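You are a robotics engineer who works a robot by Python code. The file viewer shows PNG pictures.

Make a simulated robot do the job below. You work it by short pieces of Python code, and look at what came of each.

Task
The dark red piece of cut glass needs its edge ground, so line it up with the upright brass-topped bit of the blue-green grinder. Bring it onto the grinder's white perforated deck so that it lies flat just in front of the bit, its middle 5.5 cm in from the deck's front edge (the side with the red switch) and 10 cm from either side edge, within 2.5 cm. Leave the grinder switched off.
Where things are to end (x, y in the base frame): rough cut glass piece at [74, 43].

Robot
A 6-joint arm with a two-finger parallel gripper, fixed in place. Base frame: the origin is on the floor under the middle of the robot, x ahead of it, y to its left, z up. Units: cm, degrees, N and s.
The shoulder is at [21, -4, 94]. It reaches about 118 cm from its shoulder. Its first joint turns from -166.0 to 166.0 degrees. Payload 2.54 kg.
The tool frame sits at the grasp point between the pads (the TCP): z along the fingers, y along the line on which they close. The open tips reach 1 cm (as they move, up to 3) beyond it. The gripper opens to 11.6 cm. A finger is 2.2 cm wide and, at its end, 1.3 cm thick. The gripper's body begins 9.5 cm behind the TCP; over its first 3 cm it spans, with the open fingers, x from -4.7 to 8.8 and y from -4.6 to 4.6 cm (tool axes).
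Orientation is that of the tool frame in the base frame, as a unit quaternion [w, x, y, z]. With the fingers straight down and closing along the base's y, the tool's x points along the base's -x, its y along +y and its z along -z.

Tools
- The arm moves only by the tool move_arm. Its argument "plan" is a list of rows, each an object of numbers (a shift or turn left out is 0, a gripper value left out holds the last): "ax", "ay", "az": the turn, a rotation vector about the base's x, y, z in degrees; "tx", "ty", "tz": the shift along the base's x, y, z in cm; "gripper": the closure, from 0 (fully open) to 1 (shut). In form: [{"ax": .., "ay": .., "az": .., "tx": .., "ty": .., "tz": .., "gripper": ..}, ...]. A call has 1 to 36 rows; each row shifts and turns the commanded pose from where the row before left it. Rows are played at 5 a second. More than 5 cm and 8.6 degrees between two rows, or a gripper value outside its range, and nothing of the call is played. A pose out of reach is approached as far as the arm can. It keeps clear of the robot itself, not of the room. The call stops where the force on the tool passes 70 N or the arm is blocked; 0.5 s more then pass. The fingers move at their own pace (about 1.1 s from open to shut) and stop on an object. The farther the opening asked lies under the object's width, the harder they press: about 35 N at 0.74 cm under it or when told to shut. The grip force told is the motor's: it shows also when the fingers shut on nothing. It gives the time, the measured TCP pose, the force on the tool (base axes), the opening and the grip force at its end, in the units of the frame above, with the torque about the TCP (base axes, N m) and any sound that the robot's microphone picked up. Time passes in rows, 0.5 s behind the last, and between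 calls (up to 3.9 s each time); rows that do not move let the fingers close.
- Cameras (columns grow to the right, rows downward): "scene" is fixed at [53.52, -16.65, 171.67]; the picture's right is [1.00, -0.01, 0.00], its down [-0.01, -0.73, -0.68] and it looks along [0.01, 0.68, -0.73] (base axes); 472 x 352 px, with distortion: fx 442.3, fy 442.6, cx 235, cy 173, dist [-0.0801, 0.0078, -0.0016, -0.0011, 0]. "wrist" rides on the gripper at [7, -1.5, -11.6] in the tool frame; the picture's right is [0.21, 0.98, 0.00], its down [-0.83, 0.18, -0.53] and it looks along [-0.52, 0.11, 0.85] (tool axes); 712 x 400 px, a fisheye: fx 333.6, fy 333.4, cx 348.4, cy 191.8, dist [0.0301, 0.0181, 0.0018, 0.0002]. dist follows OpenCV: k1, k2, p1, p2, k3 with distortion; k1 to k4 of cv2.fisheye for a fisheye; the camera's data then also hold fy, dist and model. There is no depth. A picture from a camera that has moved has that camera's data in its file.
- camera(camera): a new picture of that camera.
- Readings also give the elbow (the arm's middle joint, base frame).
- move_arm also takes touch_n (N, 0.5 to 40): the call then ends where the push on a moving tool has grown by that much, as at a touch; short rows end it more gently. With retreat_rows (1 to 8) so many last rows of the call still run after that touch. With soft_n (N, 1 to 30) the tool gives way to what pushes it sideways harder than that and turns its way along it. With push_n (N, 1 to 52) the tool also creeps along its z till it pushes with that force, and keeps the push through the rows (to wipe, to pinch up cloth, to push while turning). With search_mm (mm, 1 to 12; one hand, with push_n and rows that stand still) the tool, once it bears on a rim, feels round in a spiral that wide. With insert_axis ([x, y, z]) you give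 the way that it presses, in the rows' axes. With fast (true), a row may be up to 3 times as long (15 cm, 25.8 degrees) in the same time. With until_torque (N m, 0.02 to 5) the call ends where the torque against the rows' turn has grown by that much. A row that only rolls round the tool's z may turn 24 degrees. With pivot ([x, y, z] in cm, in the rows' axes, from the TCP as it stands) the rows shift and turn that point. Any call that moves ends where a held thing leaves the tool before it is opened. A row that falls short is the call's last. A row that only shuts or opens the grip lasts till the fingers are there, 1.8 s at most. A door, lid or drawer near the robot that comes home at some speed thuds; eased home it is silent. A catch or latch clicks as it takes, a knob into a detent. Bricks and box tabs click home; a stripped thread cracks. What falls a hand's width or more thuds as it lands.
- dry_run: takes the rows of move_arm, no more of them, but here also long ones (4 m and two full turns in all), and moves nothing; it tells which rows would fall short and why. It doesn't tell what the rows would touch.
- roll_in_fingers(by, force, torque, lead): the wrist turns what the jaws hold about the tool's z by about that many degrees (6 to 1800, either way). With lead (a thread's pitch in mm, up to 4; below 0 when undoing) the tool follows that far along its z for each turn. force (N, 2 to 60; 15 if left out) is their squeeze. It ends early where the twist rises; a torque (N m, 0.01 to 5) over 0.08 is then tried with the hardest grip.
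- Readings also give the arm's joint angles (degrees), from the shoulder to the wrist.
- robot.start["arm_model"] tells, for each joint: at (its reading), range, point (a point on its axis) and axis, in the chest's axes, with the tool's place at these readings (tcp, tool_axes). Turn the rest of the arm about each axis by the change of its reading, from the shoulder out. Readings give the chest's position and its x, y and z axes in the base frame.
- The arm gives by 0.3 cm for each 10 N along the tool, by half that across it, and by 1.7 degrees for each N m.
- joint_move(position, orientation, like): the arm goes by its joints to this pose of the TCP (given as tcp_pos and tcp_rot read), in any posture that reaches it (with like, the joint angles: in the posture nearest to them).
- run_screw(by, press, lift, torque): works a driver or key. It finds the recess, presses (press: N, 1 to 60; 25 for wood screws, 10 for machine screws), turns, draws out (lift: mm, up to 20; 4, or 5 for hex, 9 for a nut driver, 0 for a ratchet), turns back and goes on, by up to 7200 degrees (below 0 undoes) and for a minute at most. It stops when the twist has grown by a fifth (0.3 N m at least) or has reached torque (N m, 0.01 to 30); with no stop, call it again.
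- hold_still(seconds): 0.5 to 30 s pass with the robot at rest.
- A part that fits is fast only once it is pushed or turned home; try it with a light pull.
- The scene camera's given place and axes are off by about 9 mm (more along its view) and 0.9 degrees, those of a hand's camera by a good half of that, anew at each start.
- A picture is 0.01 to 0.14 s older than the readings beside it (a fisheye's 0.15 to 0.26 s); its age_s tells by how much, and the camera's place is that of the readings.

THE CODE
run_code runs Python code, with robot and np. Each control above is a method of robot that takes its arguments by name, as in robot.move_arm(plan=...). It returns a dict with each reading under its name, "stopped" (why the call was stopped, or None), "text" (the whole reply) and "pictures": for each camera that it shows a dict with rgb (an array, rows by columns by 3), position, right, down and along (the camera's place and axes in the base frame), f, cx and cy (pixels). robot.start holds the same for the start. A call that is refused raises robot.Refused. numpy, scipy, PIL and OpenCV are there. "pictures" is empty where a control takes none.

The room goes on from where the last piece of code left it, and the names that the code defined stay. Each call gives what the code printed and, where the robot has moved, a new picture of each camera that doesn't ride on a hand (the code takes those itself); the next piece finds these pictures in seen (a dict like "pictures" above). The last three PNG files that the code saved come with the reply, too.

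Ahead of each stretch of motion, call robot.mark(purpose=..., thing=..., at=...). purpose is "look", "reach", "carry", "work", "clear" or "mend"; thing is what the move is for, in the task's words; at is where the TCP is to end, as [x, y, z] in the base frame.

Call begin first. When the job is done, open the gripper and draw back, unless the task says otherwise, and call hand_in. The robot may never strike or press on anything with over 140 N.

Request:
begin()

```text
The code runs in /workdir/runs/start0.
time_s: 0.0
tcp_pos: [38.92, 9.76, 120.64]
tcp_rot: [0.001, 0.0, 1.0, 0.001]
contact_force: [-0.2, -0.5, 0.0]
moment: [-0.01, -0.02, 0.02]
gripper_width: 11.61
gripper_force: 0.1
joint angles: [-38.0, -33.3, 0.0, 69.1, 0.0, 89.8, 38.0]
elbow: [2.1, -18.84, 131.09]
chest position: [21.07, -0.13, 94.01]
chest axes: [[1.0, -0.0002, -0.0004], [0.0002, 1.0, 0.0003], [0.0004, -0.0003, 1.0]]
at 0 s; pictures: scene
```

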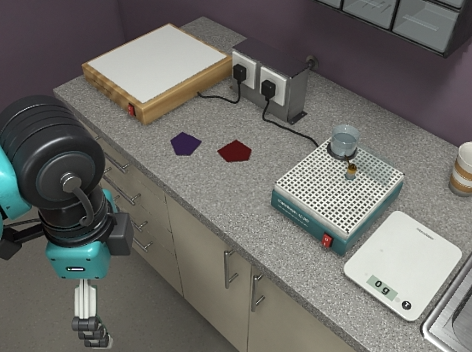

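```python
from PIL import Image
import cv2
print({k:(v if k!='pictures' else None) for k,v in robot.start.items()})
s=robot.camera(camera="scene"); w=robot.camera(camera="wrist")
S0=s['pictures']['scene']; W0=w['pictures']['wrist']
for P in (S0,W0): print({k:v for k,v in P.items() if k!='rgb'})
Image.fromarray(S0['rgb']).resize((1416,1056),Image.LANCZOS).save('s.png')
Image.fromarray(W0['rgb']).resize((1424,800),Image.LANCZOS).save('w.png')
```

```text
{'stopped': None, 'text': 'time_s: 0.0\ntcp_pos: [38.92, 9.76, 120.64]\ntcp_rot: [0.001, 0.0, 1.0, 0.001]\ncontact_force: [-0.2, -0.5, 0.0]\nmoment: [-0.01, -0.02, 0.02]\ngripper_width: 11.61\ngripper_force: 0.1\njoint angles: [-38.0, -33.3, 0.0, 69.1, 0.0, 89.8, 38.0]\nelbow: [2.1, -18.84, 131.09]\nchest position: [21.07, -0.13, 94.01]\nchest axes: [[1.0, -0.0002, -0.0004], [0.0002, 1.0, 0.0003], [0.0004, -0.0003, 1.0]]', 'time_s': 0.0, 'tcp_pos': [38.92, 9.76, 120.64], 'tcp_rot': [0.001, 0.0, 1.0, 0.001], 'contact_force': [-0.2, -0.5, 0.0], 'moment': [-0.01, -0.02, 0.02], 'gripper_width': 11.61, 'gripper_force': 0.1, 'joint angles': [-38.0, -33.3, 0.0, 69.1, 0.0, 89.8, 38.0], 'elbow': [2.1, -18.84, 131.09], 'chest position': [21.07, -0.13, 94.01], 'chest axes': [[1.0, -0.0002, -0.0004], [0.0002, 1.0, 0.0003], [0.0004, -0.0003, 1.0]], 'pictures': None, 'arm_model': {'at': [-38.01, -33.26, 0.0, 69.13, -0.02, 89.84, 38.03], 'range': [[-164.0, 164.0], [-52.0, 84.0], [0.0, 0.0], [28.0, 167.0], [-164.0, 164.0], [-115.0, 115.0], [-172.0, 172.0]], 'point': [[-0.03, -3.98, -15.92], [-0.04, -3.97, 0.08], [-5.82, -8.48, 11.25], [-19.29, -19.0, 37.3], [9.77, 3.72, 51.37], [17.64, 9.88, 51.37], [17.66, 9.89, 44.87]], 'axis': [[0.0004, -0.0003, -1.0], [0.0, 0.0, 0.0], [0.0, 0.0, 0.0], [0.0, 0.0, 0.0], [0.7879, 0.6158, 0.0001], [-0.6158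, 0.7879, -0.0008], [0.0028, 0.0011, -1.0]], 'slides': [False, False, False, False, False, False, False], 'tcp': [17.71, 9.91, 26.87], 'tool_axes': [[-1.0, 0.0003, -0.0028], [0.0003, 1.0, 0.0011], [0.0028, 0.0011, -1.0]]}}
{'position': array([ 53.52, -16.65, 171.67]), 'right': array([ 1.    , -0.0097,  0.    ]), 'down': array([-0.0071, -0.7346, -0.6784]), 'along': array([ 0.0066,  0.6784, -0.7347]), 'f': 442.3, 'cx': 235.0, 'cy': 173.0, 'fy': 442.6, 'dist': array([-0.0801,  0.0078, -0.0016, -0.0011,  0.    ]), 'model': 'radial', 'age_s': 0.087}
{'position': array([ 31.83,   8.26, 132.16]), 'right': array([-2.136e-01,  9.769e-01,  3.000e-04]), 'down': array([0.8238, 0.18  , 0.5375]), 'along': array([ 0.5251,  0.1151, -0.8432]), 'f': 333.6, 'cx': 348.4, 'cy': 191.8, 'fy': 333.4, 'dist': array([0.0301, 0.0181, 0.0018, 0.0002]), 'model': 'fisheye', 'age_s': 0.227}
at 0 s; pictures: s.png, w.png
```

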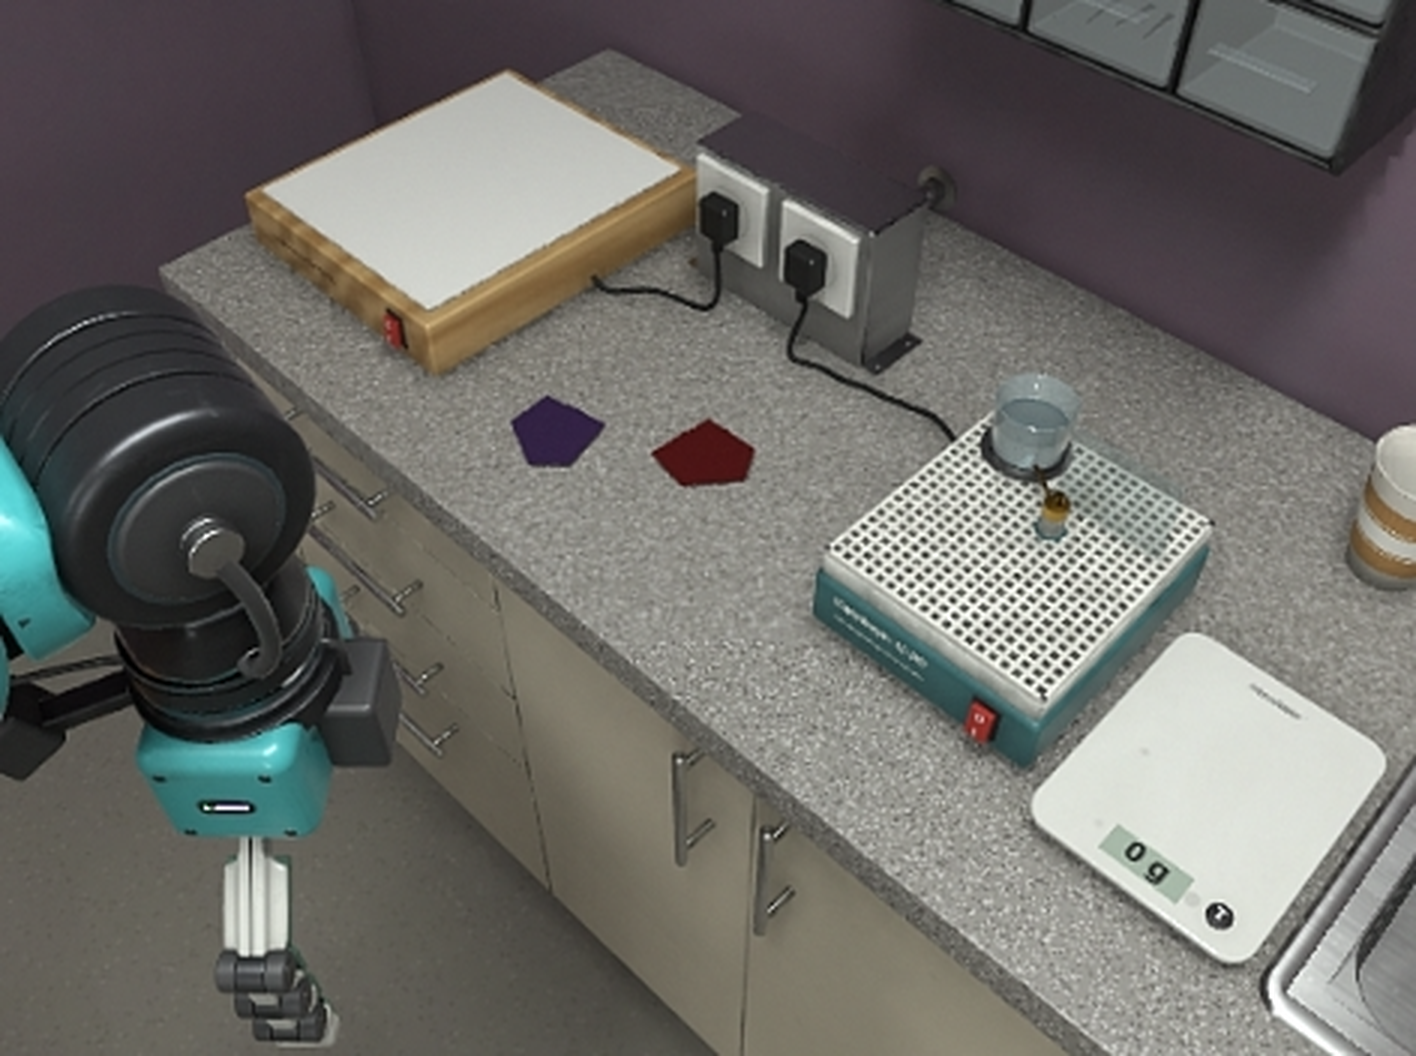

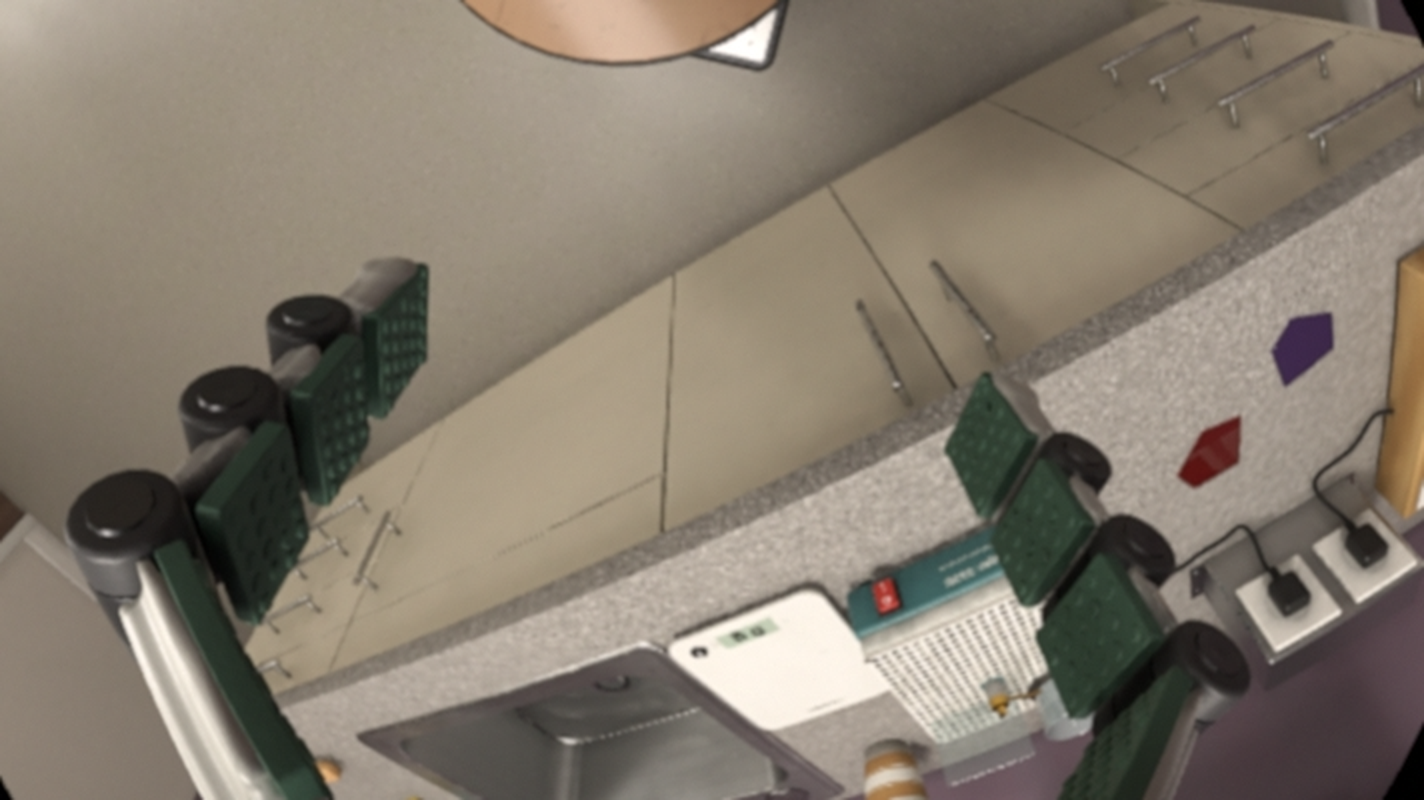

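```python
def ray(P,u,v):
    K=np.array([[P['f'],0,P['cx']],[0,P['fy'],P['cy']],[0,0,1.]])
    p=np.array([[[u,v]]],float)
    if P['model']=='fisheye': x,y=cv2.fisheye.undistortPoints(p,K,np.array(P['dist'],float))[0,0]
    else: x,y=cv2.undistortPoints(p,K,np.array(P['dist'],float))[0,0]
    d=x*np.array(P['right'])+y*np.array(P['down'])+np.array(P['along'])
    return np.array(P['position'],float),d/np.linalg.norm(d)
def onz(P,u,v,z):
    o,d=ray(P,u,v); return o+d*(z-o[2])/d[2]
def proj(P,X):
    X=np.atleast_2d(np.array(X,float))-P['position']
    C=np.stack([X@P['right'],X@P['down'],X@P['along']],1)
    K=np.array([[P['f'],0,P['cx']],[0,P['fy'],P['cy']],[0,0,1.]])
    if P['model']=='fisheye': return cv2.fisheye.projectPoints(C[None],np.zeros(3),np.zeros(3),K,np.array(P['dist'],float))[0][0]
    return cv2.projectPoints(C,np.zeros(3),np.zeros(3),K,np.array(P['dist'],float))[0][:,0]
def tri(*obs):
    A=np.zeros((3,3));b=np.zeros(3);R=[]
    for P,u,v in obs:
        o,d=ray(P,u,v);M=np.eye(3)-np.outer(d,d);A+=M;b+=M@o;R.append((o,M))
    X=np.linalg.solve(A,b)
    return X,[round(float(np.linalg.norm(M@(X-o))),2) for o,M in R]
def crop(P,x0,y0,x1,y1,k,name):
    im=cv2.resize(P['rgb'][y0:y1,x0:x1],None,fx=k,fy=k,interpolation=cv2.INTER_CUBIC)
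    Image.fromarray(im).save(name)
np.set_printoptions(precision=2,suppress=True)
crop(S0,160,120,270,180,12,'a.png')
crop(W0,570,140,690,260,8,'b.png')
crop(S0,260,110,420,270,7,'c.png')
```

```text
at 0 s; pictures: a.png, b.png, c.png
```

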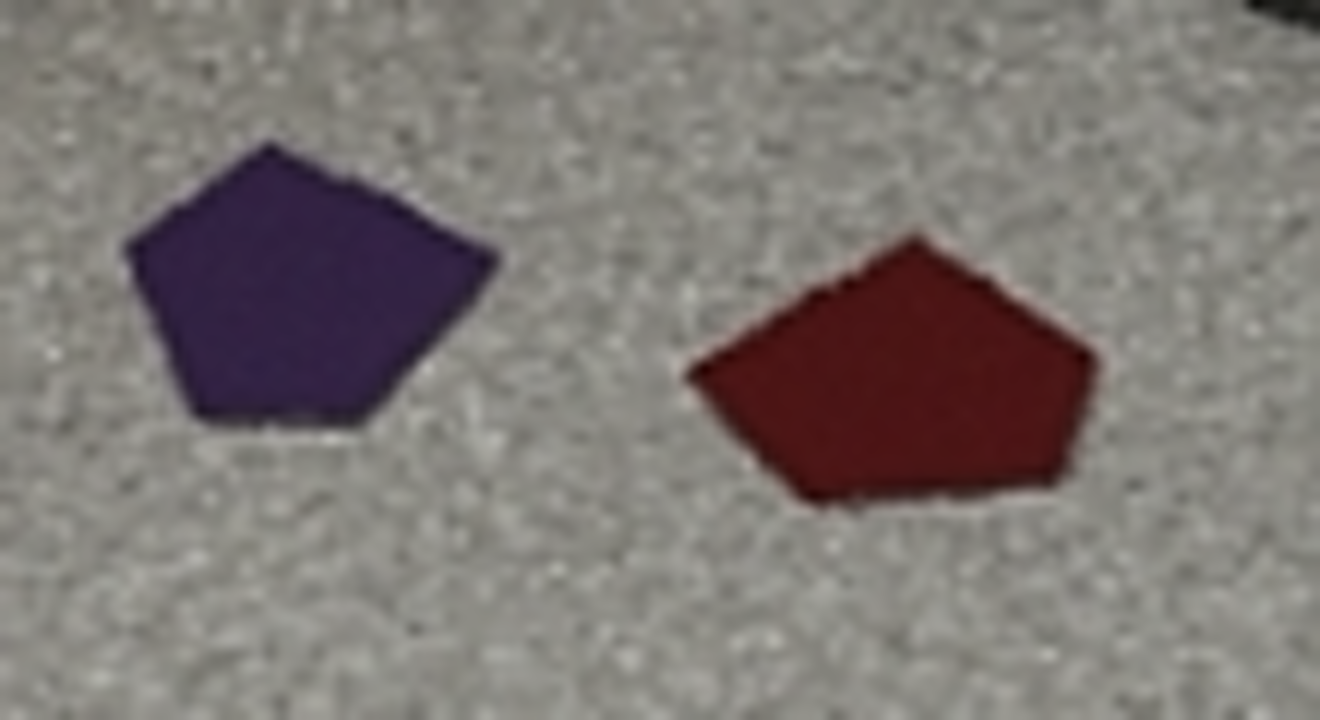

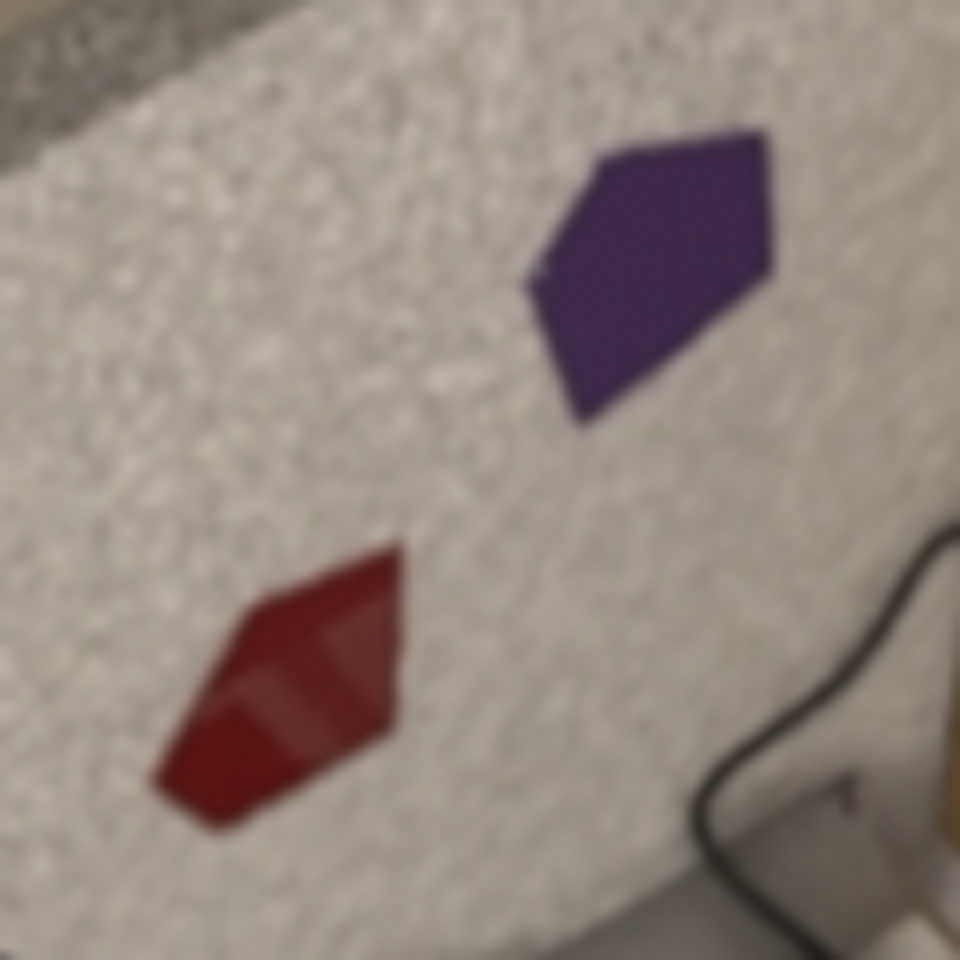

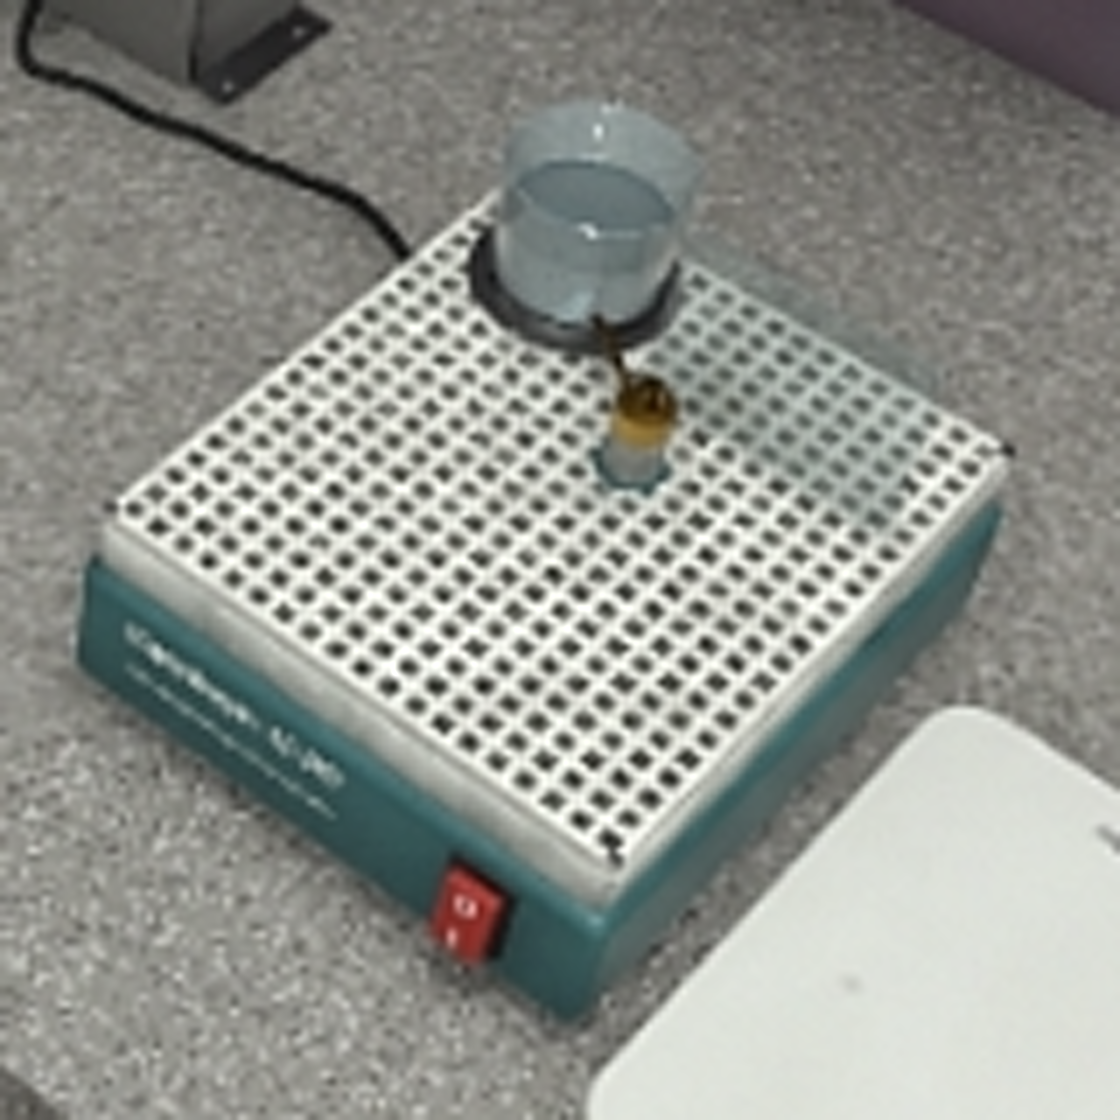

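```python
def un(x0,y0,k,pts): return [(x0+(x+.5)/k-.5,y0+(y+.5)/k-.5) for x,y in pts]
rs=un(160,120,12,[(683,374),(917,230),(1102,357),(1063,487),(808,507)])
rw=un(570,140,8,[(402,540),(396,735),(220,835),(148,783),(248,606)])
ps=un(160,120,12,[(122,250),(268,140),(503,256),(365,428),(197,425)])
pw=un(570,140,8,[(767,128),(775,275),(582,430),(526,285),(603,157)])
for a,b in list(zip(rs,rw))+list(zip(ps,pw)): print(tri((S0,*a),(W0,*b)))
print('bit',tri((S0,*un(260,110,7,[(647,400)])[0]),(W0,500,354)))
print('switch',tri((S0,*un(260,110,7,[(465,915)])[0]),(W0,443,298)))
ds=un(260,110,7,[(108,508),(618,868),(1015,450)])
print('corner',tri((S0,*ds[1]),(W0,433,330)), tri((S0,*ds[2]),(W0,469,372)))
for z in (88,90,92):
    print(z,[onz(S0,*a,z) for a in rs])
for z in (95,97,99,101):
    c=[onz(S0,*a,z) for a in ds]; print(z,c,np.linalg.norm(c[0]-c[1]),np.linalg.norm(c[2]-c[1]))
```

```text
(array([49.68, 65.08, 91.24]), [0.35, 0.35])
(array([54.78, 69.33, 91.46]), [0.37, 0.37])
(array([58.69, 65.4 , 91.41]), [0.31, 0.31])
(array([57.71, 61.81, 91.17]), [0.23, 0.23])
(array([52.33, 61.11, 91.29]), [0.27, 0.27])
(array([37.17, 69.43, 91.04]), [0.31, 0.31])
(array([40.24, 72.63, 91.33]), [0.37, 0.37])
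(array([45.63, 68.9 , 91.27]), [0.29, 0.29])
(array([42.82, 63.8 , 91.17]), [0.18, 0.18])
(array([39.31, 63.5 , 91.53]), [0.24, 0.24])
bit (array([ 79.43,  48.11, 102.86]), [0.27, 0.27])
switch (array([72.82, 34.4 , 95.51]), [0.14, 0.14])
corner (array([ 76.22,  32.9 , 100.1 ]), [0.06, 0.06]) (array([92.02, 48.63, 99.86]), [0.27, 0.27])
88 [array([49.34, 68.84, 88.  ]), array([54.66, 73.54, 88.  ]), array([58.79, 69.3 , 88.  ]), array([57.79, 65.21, 88.  ]), array([52.17, 64.65, 88.  ])]
90 [array([49.44, 66.8 , 90.  ]), array([54.64, 71.39, 90.  ]), array([58.67, 67.25, 90.  ]), array([57.69, 63.25, 90.  ]), array([52.2, 62.7, 90. ])]
92 [array([49.54, 64.76, 92.  ]), array([54.61, 69.23, 92.  ]), array([58.54, 65.19, 92.  ]), array([57.59, 61.29, 92.  ]), array([52.23, 60.76, 92.  ])]
95 [array([63.45, 51.17, 95.  ]), array([77.85, 36.52, 95.  ]), array([94.67, 53.44, 95.  ])] 20.54135117985718 23.85367979488309
97 [array([63.19, 49.4 , 97.  ]), array([77.22, 35.13, 97.  ]), array([93.59, 51.61, 97.  ])] 20.005513142036463 23.231436941227596
99 [array([62.93, 47.63, 99.  ]), array([76.58, 33.75, 99.  ]), array([92.52, 49.78, 99.  ])] 19.469675104215753 22.60919408757211
101 [array([ 62.67,  45.86, 101.  ]), array([ 75.95,  32.36, 101.  ]), array([ 91.45,  47.95, 101.  ])] 18.933837066395036 21.98695123391662
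at 0 s; pictures: none, as the robot has not moved
```

```python
from scipy.spatial.transform import Rotation as Rot
def Rq(q): return Rot.from_quat([q[1],q[2],q[3],q[0]])
def Rdown(yaw): return Rot.from_euler('z',yaw,degrees=True)*Rot.from_quat([0,1,0,0])
def rows_to(cur,pos,yaw,n,g0=None,g1=None):
    d=np.array(pos,float)-np.array(cur['tcp_pos']); rv=(Rdown(yaw)*Rq(cur['tcp_rot']).inv()).as_rotvec(degrees=True)
    t=np.linspace(0,1,n+1); s=3*t**2-2*t**3; out=[]
    for i in range(n):
        k=s[i+1]-s[i]
        r=dict(tx=d[0]*k,ty=d[1]*k,tz=d[2]*k,ax=rv[0]*k,ay=rv[1]*k,az=rv[2]*k)
        if g1 is not None: r['gripper']=g1
        out.append({a:float(b) for a,b in r.items()})
    return out
plan=rows_to(robot.start,[54.6,64.3,101.5],40,20,g1=0.15)
print(robot.dry_run(plan=plan)['text'])
robot.mark(purpose="reach",thing="dark red piece of cut glass",at=[54.6,64.3,101.5])
r=robot.move_arm(plan=plan); print(r['text'])
W1=robot.camera(camera="wrist")['pictures']['wrist']
Image.fromarray(W1['rgb']).resize((1424,800),Image.LANCZOS).save('w.png')
```

```text
every row is in reach
time_s: 5.2
tcp_pos: [54.32, 64.45, 101.67]
tcp_rot: [-0.001, -0.342, 0.94, -0.003]
contact_force: [0.3, -0.6, 0.0]
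moment: [-0.02, 0.03, -0.02]
gripper_width: 9.91
gripper_force: 0.0
joint angles: [-64.0, 36.8, 0.0, 94.8, -0.1, 90.1, 24.1]
elbow: [32.85, 20.16, 129.86]
joints allow a turn about the tool's z of: [140.0, -190.0]
chest position: [21.01, 0.12, 93.84]
chest axes: [[1.0, 0.0, -0.0007], [0.0, 1.0, -0.0017], [0.0007, 0.0017, 1.0]]
at 5 s; pictures: scene, w.png
```

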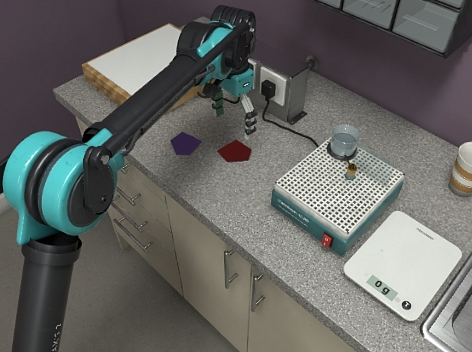

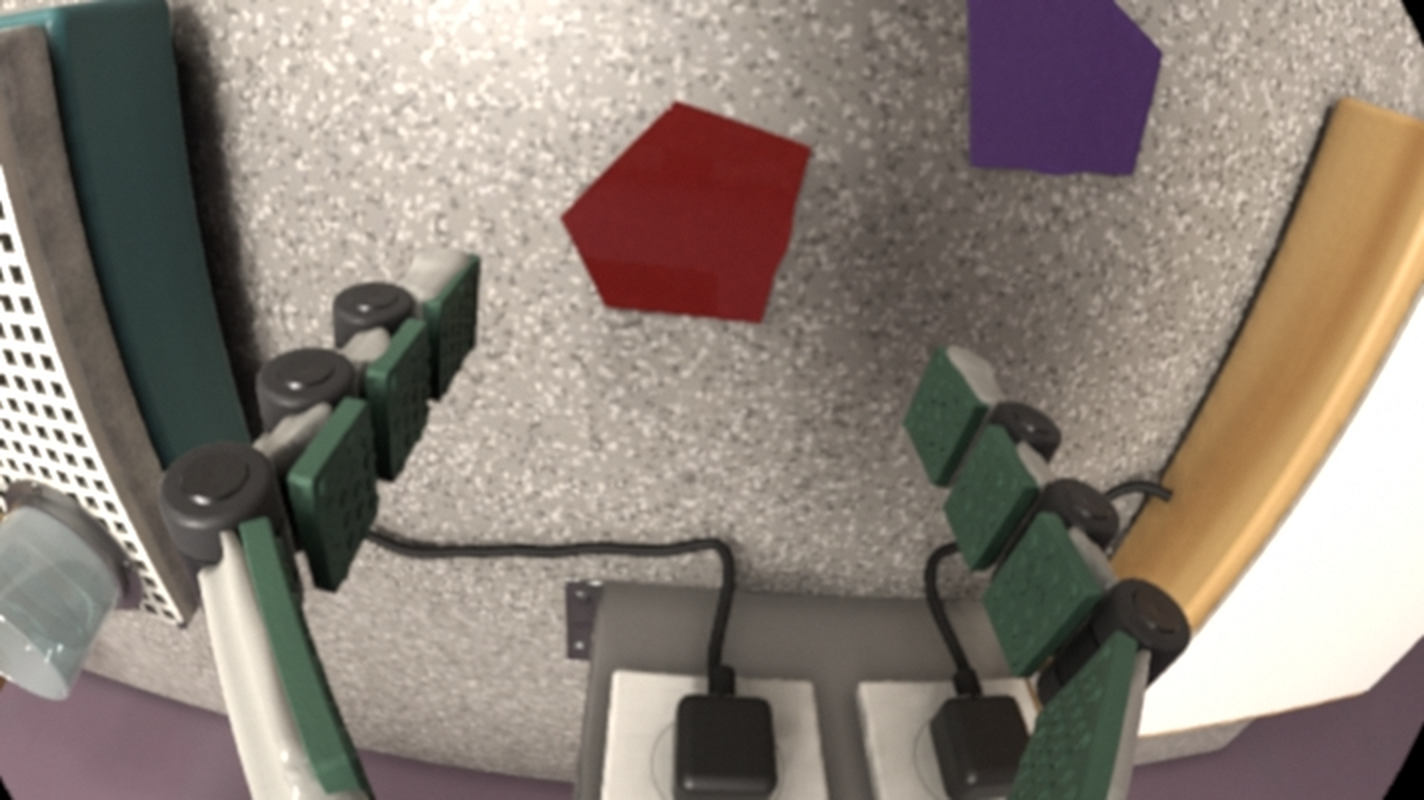

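```python
S1=seen['scene']
crop(W1,270,40,420,175,8,'a.png')
crop(S1,190,60,290,175,10,'b.png')
r1=un(0,0,2,[(812,149),(762,323),(607,307),(561,216),(676,101)])
for a,b,c in zip(rs,rw,r1): print(tri((W0,*b),(W1,*c)),tri((S0,*a),(W1,*c)),tri((S0,*a),(W0,*b),(W1,*c)))
p1=un(0,0,2,[(1163,53),(1134,174),(971,166)])
for a,b,c in zip(ps,pw,p1): print(tri((W0,*b),(W1,*c)),tri((S0,*a),(W1,*c)),tri((S0,*a),(W0,*b),(W1,*c)))
print({k:v for k,v in W1.items() if k!='rgb'})
R=Rq(r['tcp_rot']); T=np.array(r['tcp_pos'])
im=cv2.resize(W1['rgb'],None,fx=2,fy=2,interpolation=cv2.INTER_CUBIC)
for sy in (-1,1):
  for sx in (-1.1,1.1):
    for z in (0,1,2):
        p=proj(W1,T+R.apply([sx,sy*9.91/2,z]))[0]*2+.5
        cv2.circle(im,(int(p[0]),int(p[1])),3,(255,255*(z==1),255*(z==2)),-1)
Image.fromarray(im).save('w.png')
```

```text
(array([49.78, 64.88, 91.01]), [0.05, 0.05]) (array([49.65, 64.59, 92.17]), [0.09, 0.09]) (array([49.67, 64.84, 91.43]), [0.38, 0.33, 0.07])
(array([54.88, 69.13, 91.22]), [0.06, 0.06]) (array([54.55, 68.51, 92.64]), [0.05, 0.05]) (array([54.71, 68.98, 91.71]), [0.4, 0.35, 0.05])
(array([58.84, 65.15, 91.26]), [0.06, 0.06]) (array([58.5 , 64.86, 92.3 ]), [0.03, 0.03]) (array([58.64, 65.05, 91.69]), [0.33, 0.31, 0.09])
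(array([57.82, 61.54, 91.13]), [0.09, 0.09]) (array([57.61, 61.43, 91.88]), [0.02, 0.02]) (array([57.68, 61.51, 91.44]), [0.25, 0.24, 0.11])
(array([52.38, 60.9 , 91.16]), [0.04, 0.04]) (array([52.24, 60.84, 91.92]), [0.01, 0.01]) (array([52.3 , 60.9 , 91.46]), [0.28, 0.26, 0.03])
(array([37.15, 68.62, 91.48]), [0.21, 0.21]) (array([37.24, 68.54, 92.13]), [0.08, 0.08]) (array([37.16, 68.68, 91.66]), [0.31, 0.36, 0.1])
(array([40.21, 71.95, 91.63]), [0.25, 0.25]) (array([40.25, 71.73, 92.44]), [0.1, 0.1]) (array([40.19, 72.01, 91.82]), [0.36, 0.42, 0.11])
(array([45.57, 68.36, 91.42]), [0.13, 0.13]) (array([45.61, 68.  , 92.44]), [0.04, 0.04]) (array([45.56, 68.36, 91.68]), [0.32, 0.3, 0.07])
{'position': array([ 49.89,  58.92, 113.14]), 'right': array([-0.79,  0.61, -0.  ]), 'down': array([0.52, 0.67, 0.53]), 'along': array([ 0.33,  0.42, -0.85]), 'f': 333.6, 'cx': 348.4, 'cy': 191.8, 'fy': 333.4, 'dist': array([0.03, 0.02, 0.  , 0.  ]), 'model': 'fisheye', 'age_s': 0.238}
at 5 s; pictures: a.png, b.png, w.png
```

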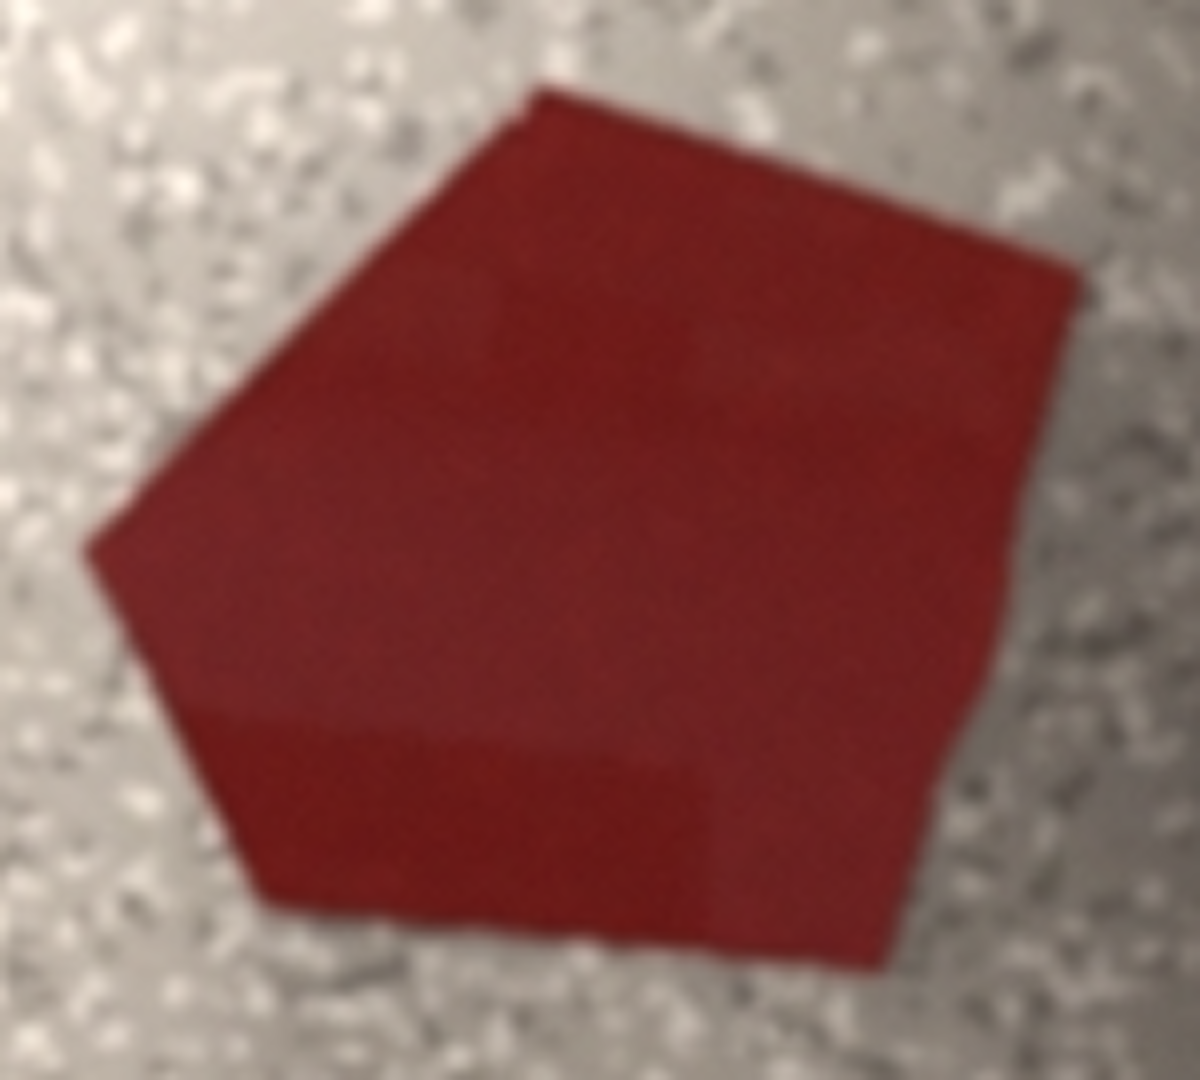

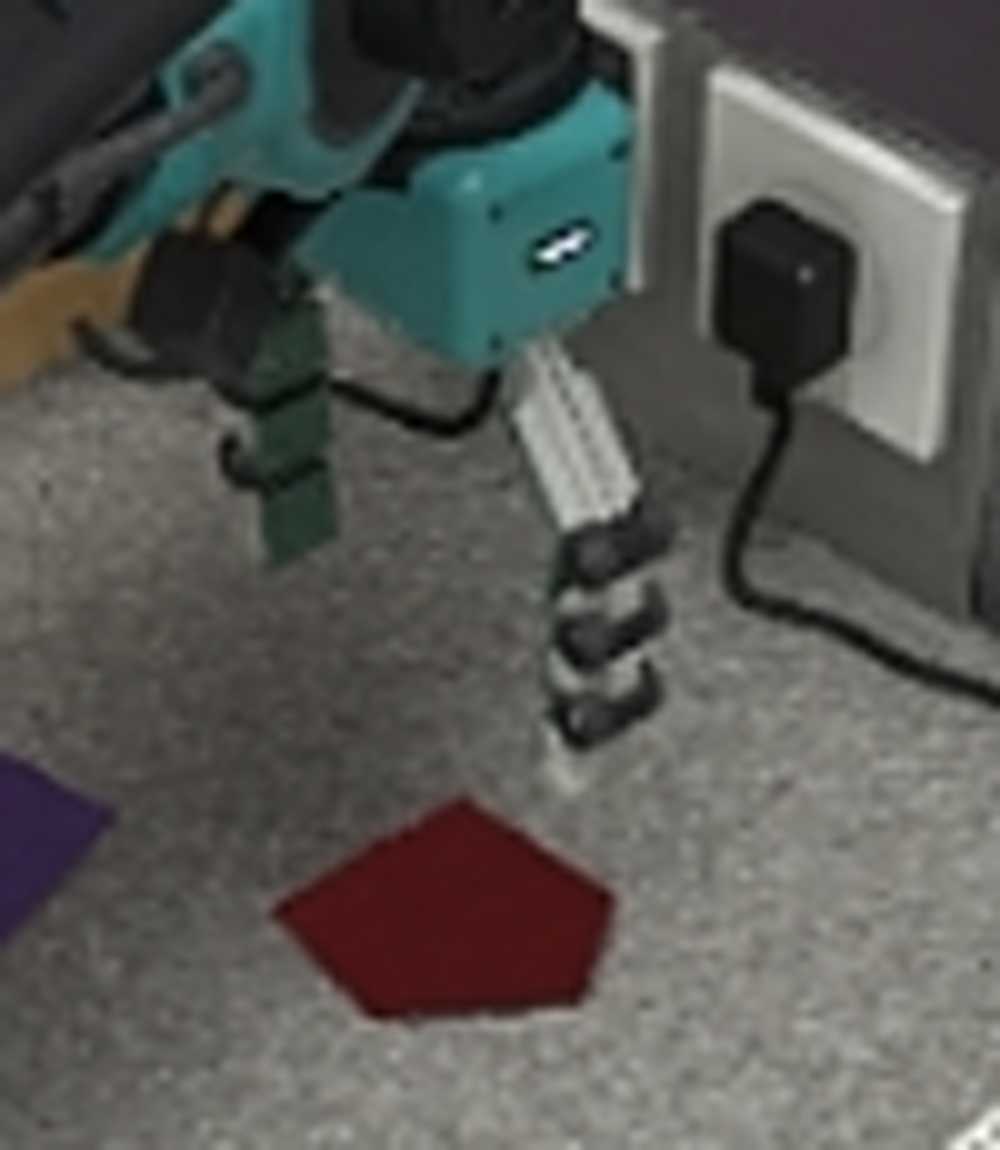

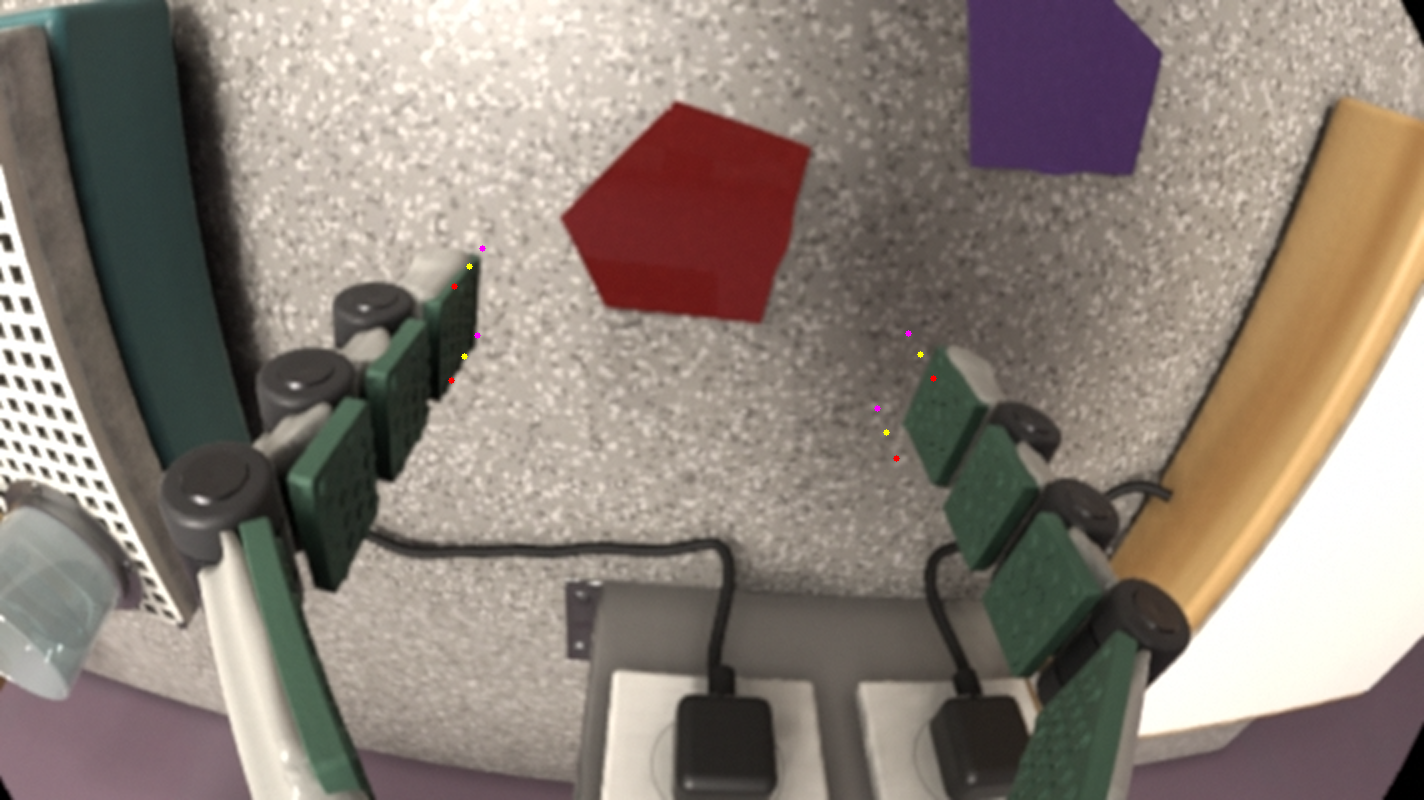

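```python
robot.mark(purpose="reach",thing="dark red piece of cut glass",at=[55.4,64.2,94.0])
r=robot.move_arm(plan=rows_to(r,[55.4,64.2,94.0],40,7,g1=0.2)); print(r['text'])
W2=robot.camera(camera="wrist")['pictures']['wrist']
Image.fromarray(W2['rgb']).resize((1424,800),Image.LANCZOS).save('w.png')
crop(W2,200,60,520,270,4,'a.png')
```

```text
time_s: 6.8
tcp_pos: [55.36, 64.19, 94.07]
tcp_rot: [0.0, -0.341, 0.94, 0.002]
contact_force: [-0.3, -0.1, 0.3]
moment: [0.0, 0.01, -0.04]
gripper_width: 9.29
gripper_force: 0.1
joint angles: [-63.2, 38.8, 0.0, 104.5, 0.1, 89.7, 23.2]
elbow: [33.65, 20.7, 128.46]
joints allow a turn about the tool's z of: [150.0, -190.0]
chest position: [21.01, 0.12, 93.83]
chest axes: [[1.0, 0.0, -0.0007], [0.0, 1.0, -0.0017], [0.0007, 0.0017, 1.0]]
at 7 s; pictures: scene, w.png, a.png
```

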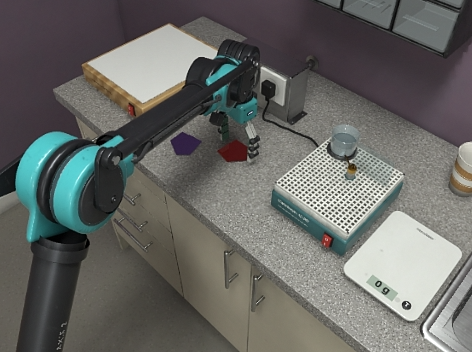

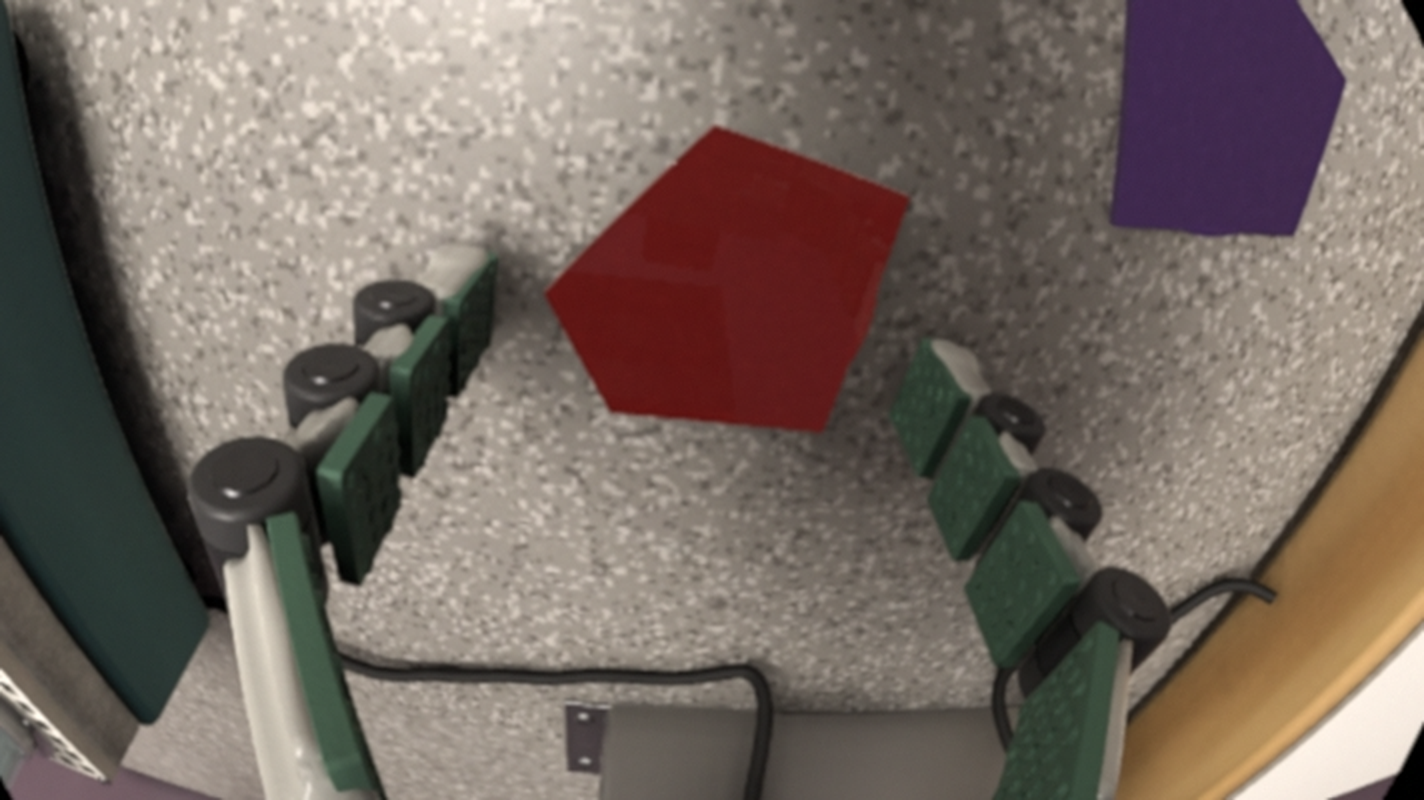

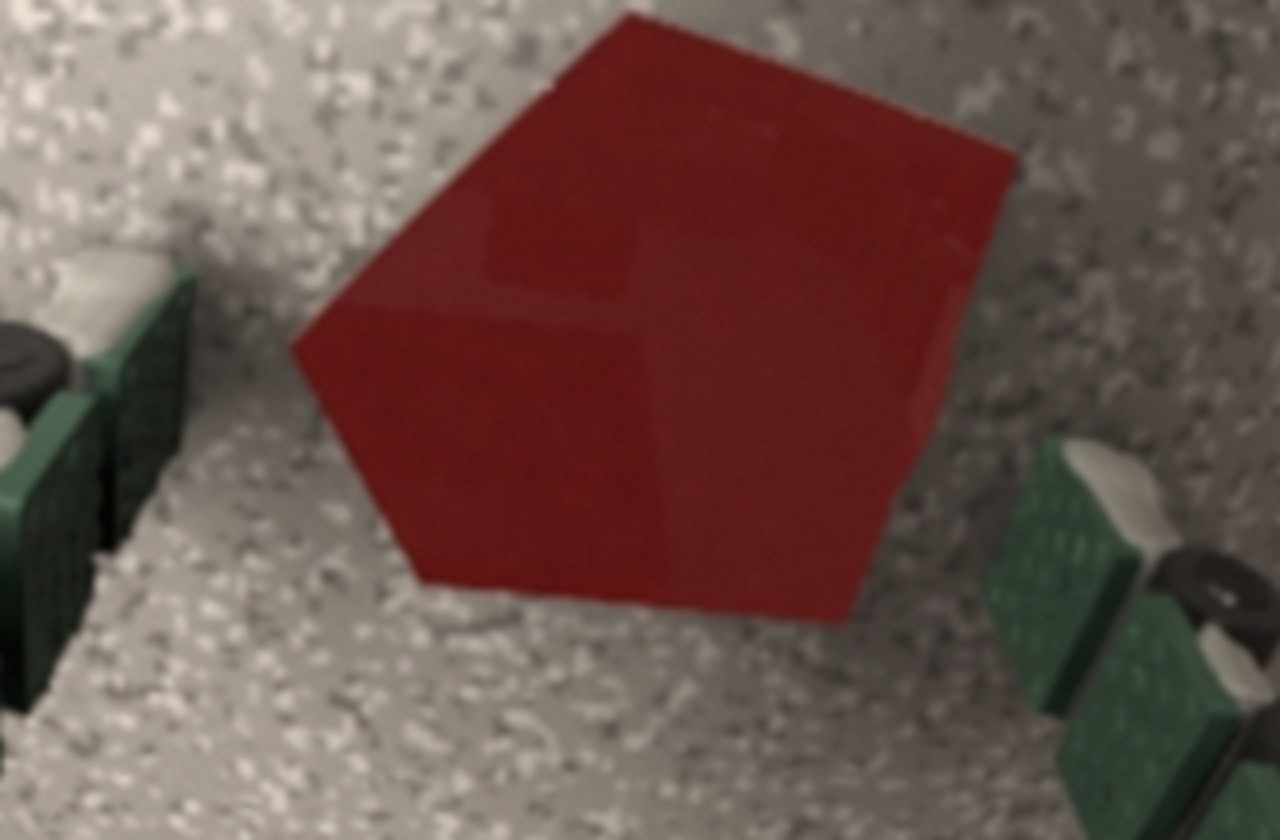

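```python
r2=un(200,60,4,[(1021,156),(848,627),(421,583),(290,346),(630,11)])
R=Rq(r['tcp_rot']); T=np.array(r['tcp_pos'])
for b,c,d in zip(rw,r1,r2):
    X,e=tri((W1,*c),(W2,*d)); X3,e3=tri((W0,*b),(W1,*c),(W2,*d)); print(X,e,X3,e3,R.inv().apply(X3-T))
def tips(P,pts,wid):
    # points in tool frame from nominal camera, both sides solved for common y offset
    o=np.array([7,-1.5,-11.6]);M=np.array([R.inv().apply(W2[k]) for k in('right','down','along')])
    Pt=dict(P);Pt.update(position=R.inv().apply(W2['position']-T),right=M[0],down=M[1],along=M[2])
    for off in (0.2,0.3):
        out=[]
        for (u,v),sy in zip(un(0,0,2,pts),(-1,-1,1,1)):
            o,d=ray(Pt,u,v); out.append(o+d*(sy*wid/2+off-o[1])/d[1])
        print(wid,off,*out)
tips(W0,[(429,266),(427,355),(987,372),(945,450)],11.61)
tips(W1,[(479,258),(476,346),(940,347),(904,424)],9.91)
tips(W2,[(497,257),(491,343),(926,339),(890,416)],9.29)
```

```text
[49.7  64.88 91.05] [0.04, 0.04] [49.74 64.85 91.06] [0.09, 0.04, 0.07] [3.89 4.1  3.02]
[54.84 69.16 91.2 ] [0.01, 0.01] [54.87 69.13 91.22] [0.08, 0.05, 0.03] [-2.78  4.09  2.87]
[59.12 65.26 90.78] [0.02, 0.02] [58.83 65.08 91.3 ] [0.08, 0.06, 0.07] [-3.23 -1.55  2.77]
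[57.91 61.52 91.12] [0.0, 0.0] [57.84 61.52 91.15] [0.11, 0.06, 0.06] [-0.19 -3.65  2.9 ]
[52.35 60.93 90.88] [0.02, 0.02] [52.35 60.88 91.17] [0.06, 0.03, 0.05] [ 4.44 -0.62  2.89]
11.61 0.2 [ 1.36 -5.6  -0.01] [-0.66 -5.6  -0.05] [ 1.46  6.   -0.04] [-0.76  6.    0.07]
11.61 0.3 [ 1.49 -5.5  -0.29] [-0.47 -5.5  -0.33] [1.39 6.1  0.11] [-0.86  6.1   0.22]
9.91 0.2 [ 1.44 -4.75  0.57] [-0.73 -4.75  0.76] [1.4  5.16 0.8 ] [-0.76  5.16  0.86]
9.91 0.3 [ 1.61 -4.66  0.19] [-0.49 -4.66  0.38] [1.32 5.25 0.99] [-0.88  5.25  1.05]
9.29 0.2 [ 1.41 -4.44  0.82] [-0.64 -4.44  0.86] [1.44 4.84 0.98] [-0.76  4.84  1.09]
9.29 0.3 [ 1.6  -4.35  0.4 ] [-0.38 -4.34  0.44] [1.35 4.94 1.17] [-0.88  4.94  1.29]
at 7 s; pictures: none, as the robot has not moved
```

```python
robot.mark(purpose="reach",thing="dark red piece of cut glass",at=[55.6,64.4,92.0])
plan=[dict(tx=0.12,ty=0.12,tz=-0.5,gripper=0.24),dict(tx=0.12,ty=0.12,tz=-0.5),dict(tz=-0.3)]+[dict(tz=-0.13)]*14
r=robot.move_arm(plan=plan,touch_n=3); print(r['text'])
W3=robot.camera(camera="wrist")['pictures']['wrist']
crop(W3,200,60,520,270,4,'a.png')
```

```text
time_s: 8.0
tcp_pos: [55.75, 64.3, 93.29]
tcp_rot: [-0.001, -0.341, 0.94, 0.001]
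contact_force: [0.4, 0.1, 0.2]
moment: [0.02, 0.03, -0.01]
gripper_width: 8.77
gripper_force: 0.2
joint angles: [-63.0, 39.5, 0.0, 105.2, 0.1, 89.8, 23.1]
elbow: [33.75, 21.11, 128.37]
joints allow a turn about the tool's z of: [150.0, -190.0]
chest position: [21.01, 0.12, 93.83]
chest axes: [[1.0, 0.0, -0.0007], [0.0, 1.0, -0.0017], [0.0007, 0.0017, 1.0]]
stopped in row 3: the force on the tool changed by as much as was asked; the commanded pose now lies on the row's line, as far along as the tool got
at 8 s; pictures: scene, a.png
```

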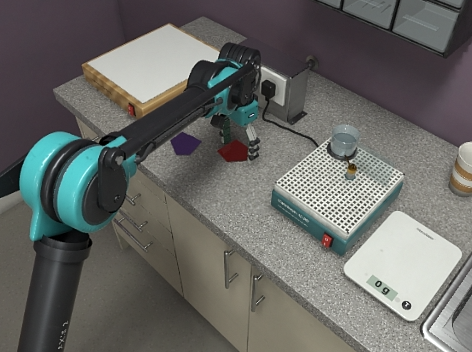

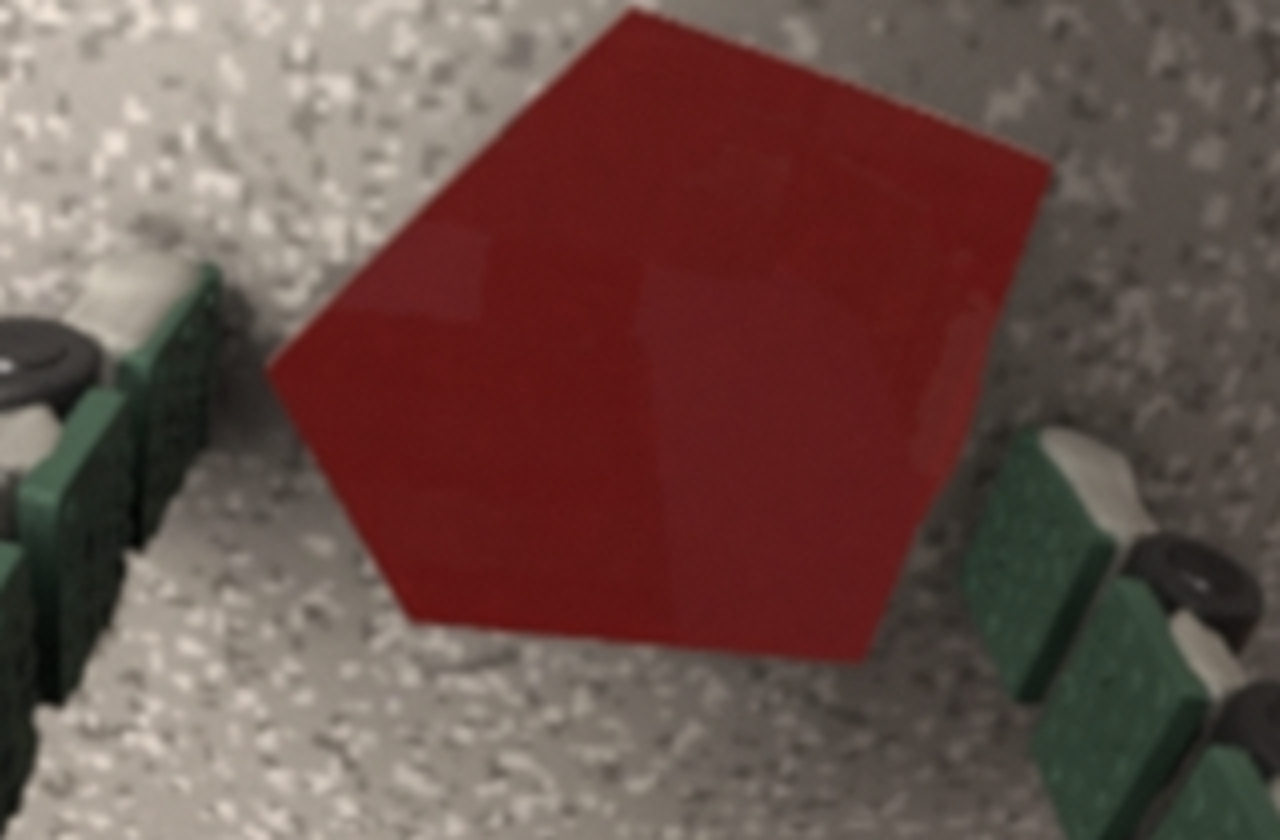

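```python
r=robot.move_arm(plan=[dict(tz=-0.07)]*20,touch_n=4); print(r['text'])
W3=robot.camera(camera="wrist")['pictures']['wrist']
crop(W3,200,60,520,270,4,'a.png')
crop(robot.camera(camera="scene")['pictures']['scene'],200,100,280,175,12,'b.png')
```

```text
time_s: 9.3
tcp_pos: [55.67, 64.41, 93.25]
tcp_rot: [-0.001, -0.341, 0.94, 0.001]
contact_force: [0.2, -0.2, -0.2]
moment: [-0.01, 0.01, 0.04]
gripper_width: 8.77
gripper_force: 0.0
joint angles: [-63.1, 39.6, 0.0, 105.2, 0.1, 89.8, 23.2]
elbow: [33.75, 21.11, 128.37]
joints allow a turn about the tool's z of: [150.0, -190.0]
chest position: [21.01, 0.12, 93.84]
chest axes: [[1.0, 0.0, -0.0007], [0.0, 1.0, -0.0017], [0.0007, 0.0017, 1.0]]
stopped in row 4: the force on the tool changed by as much as was asked; the commanded pose now lies on the row's line, as far along as the tool got
at 9 s; pictures: scene, a.png, b.png
```

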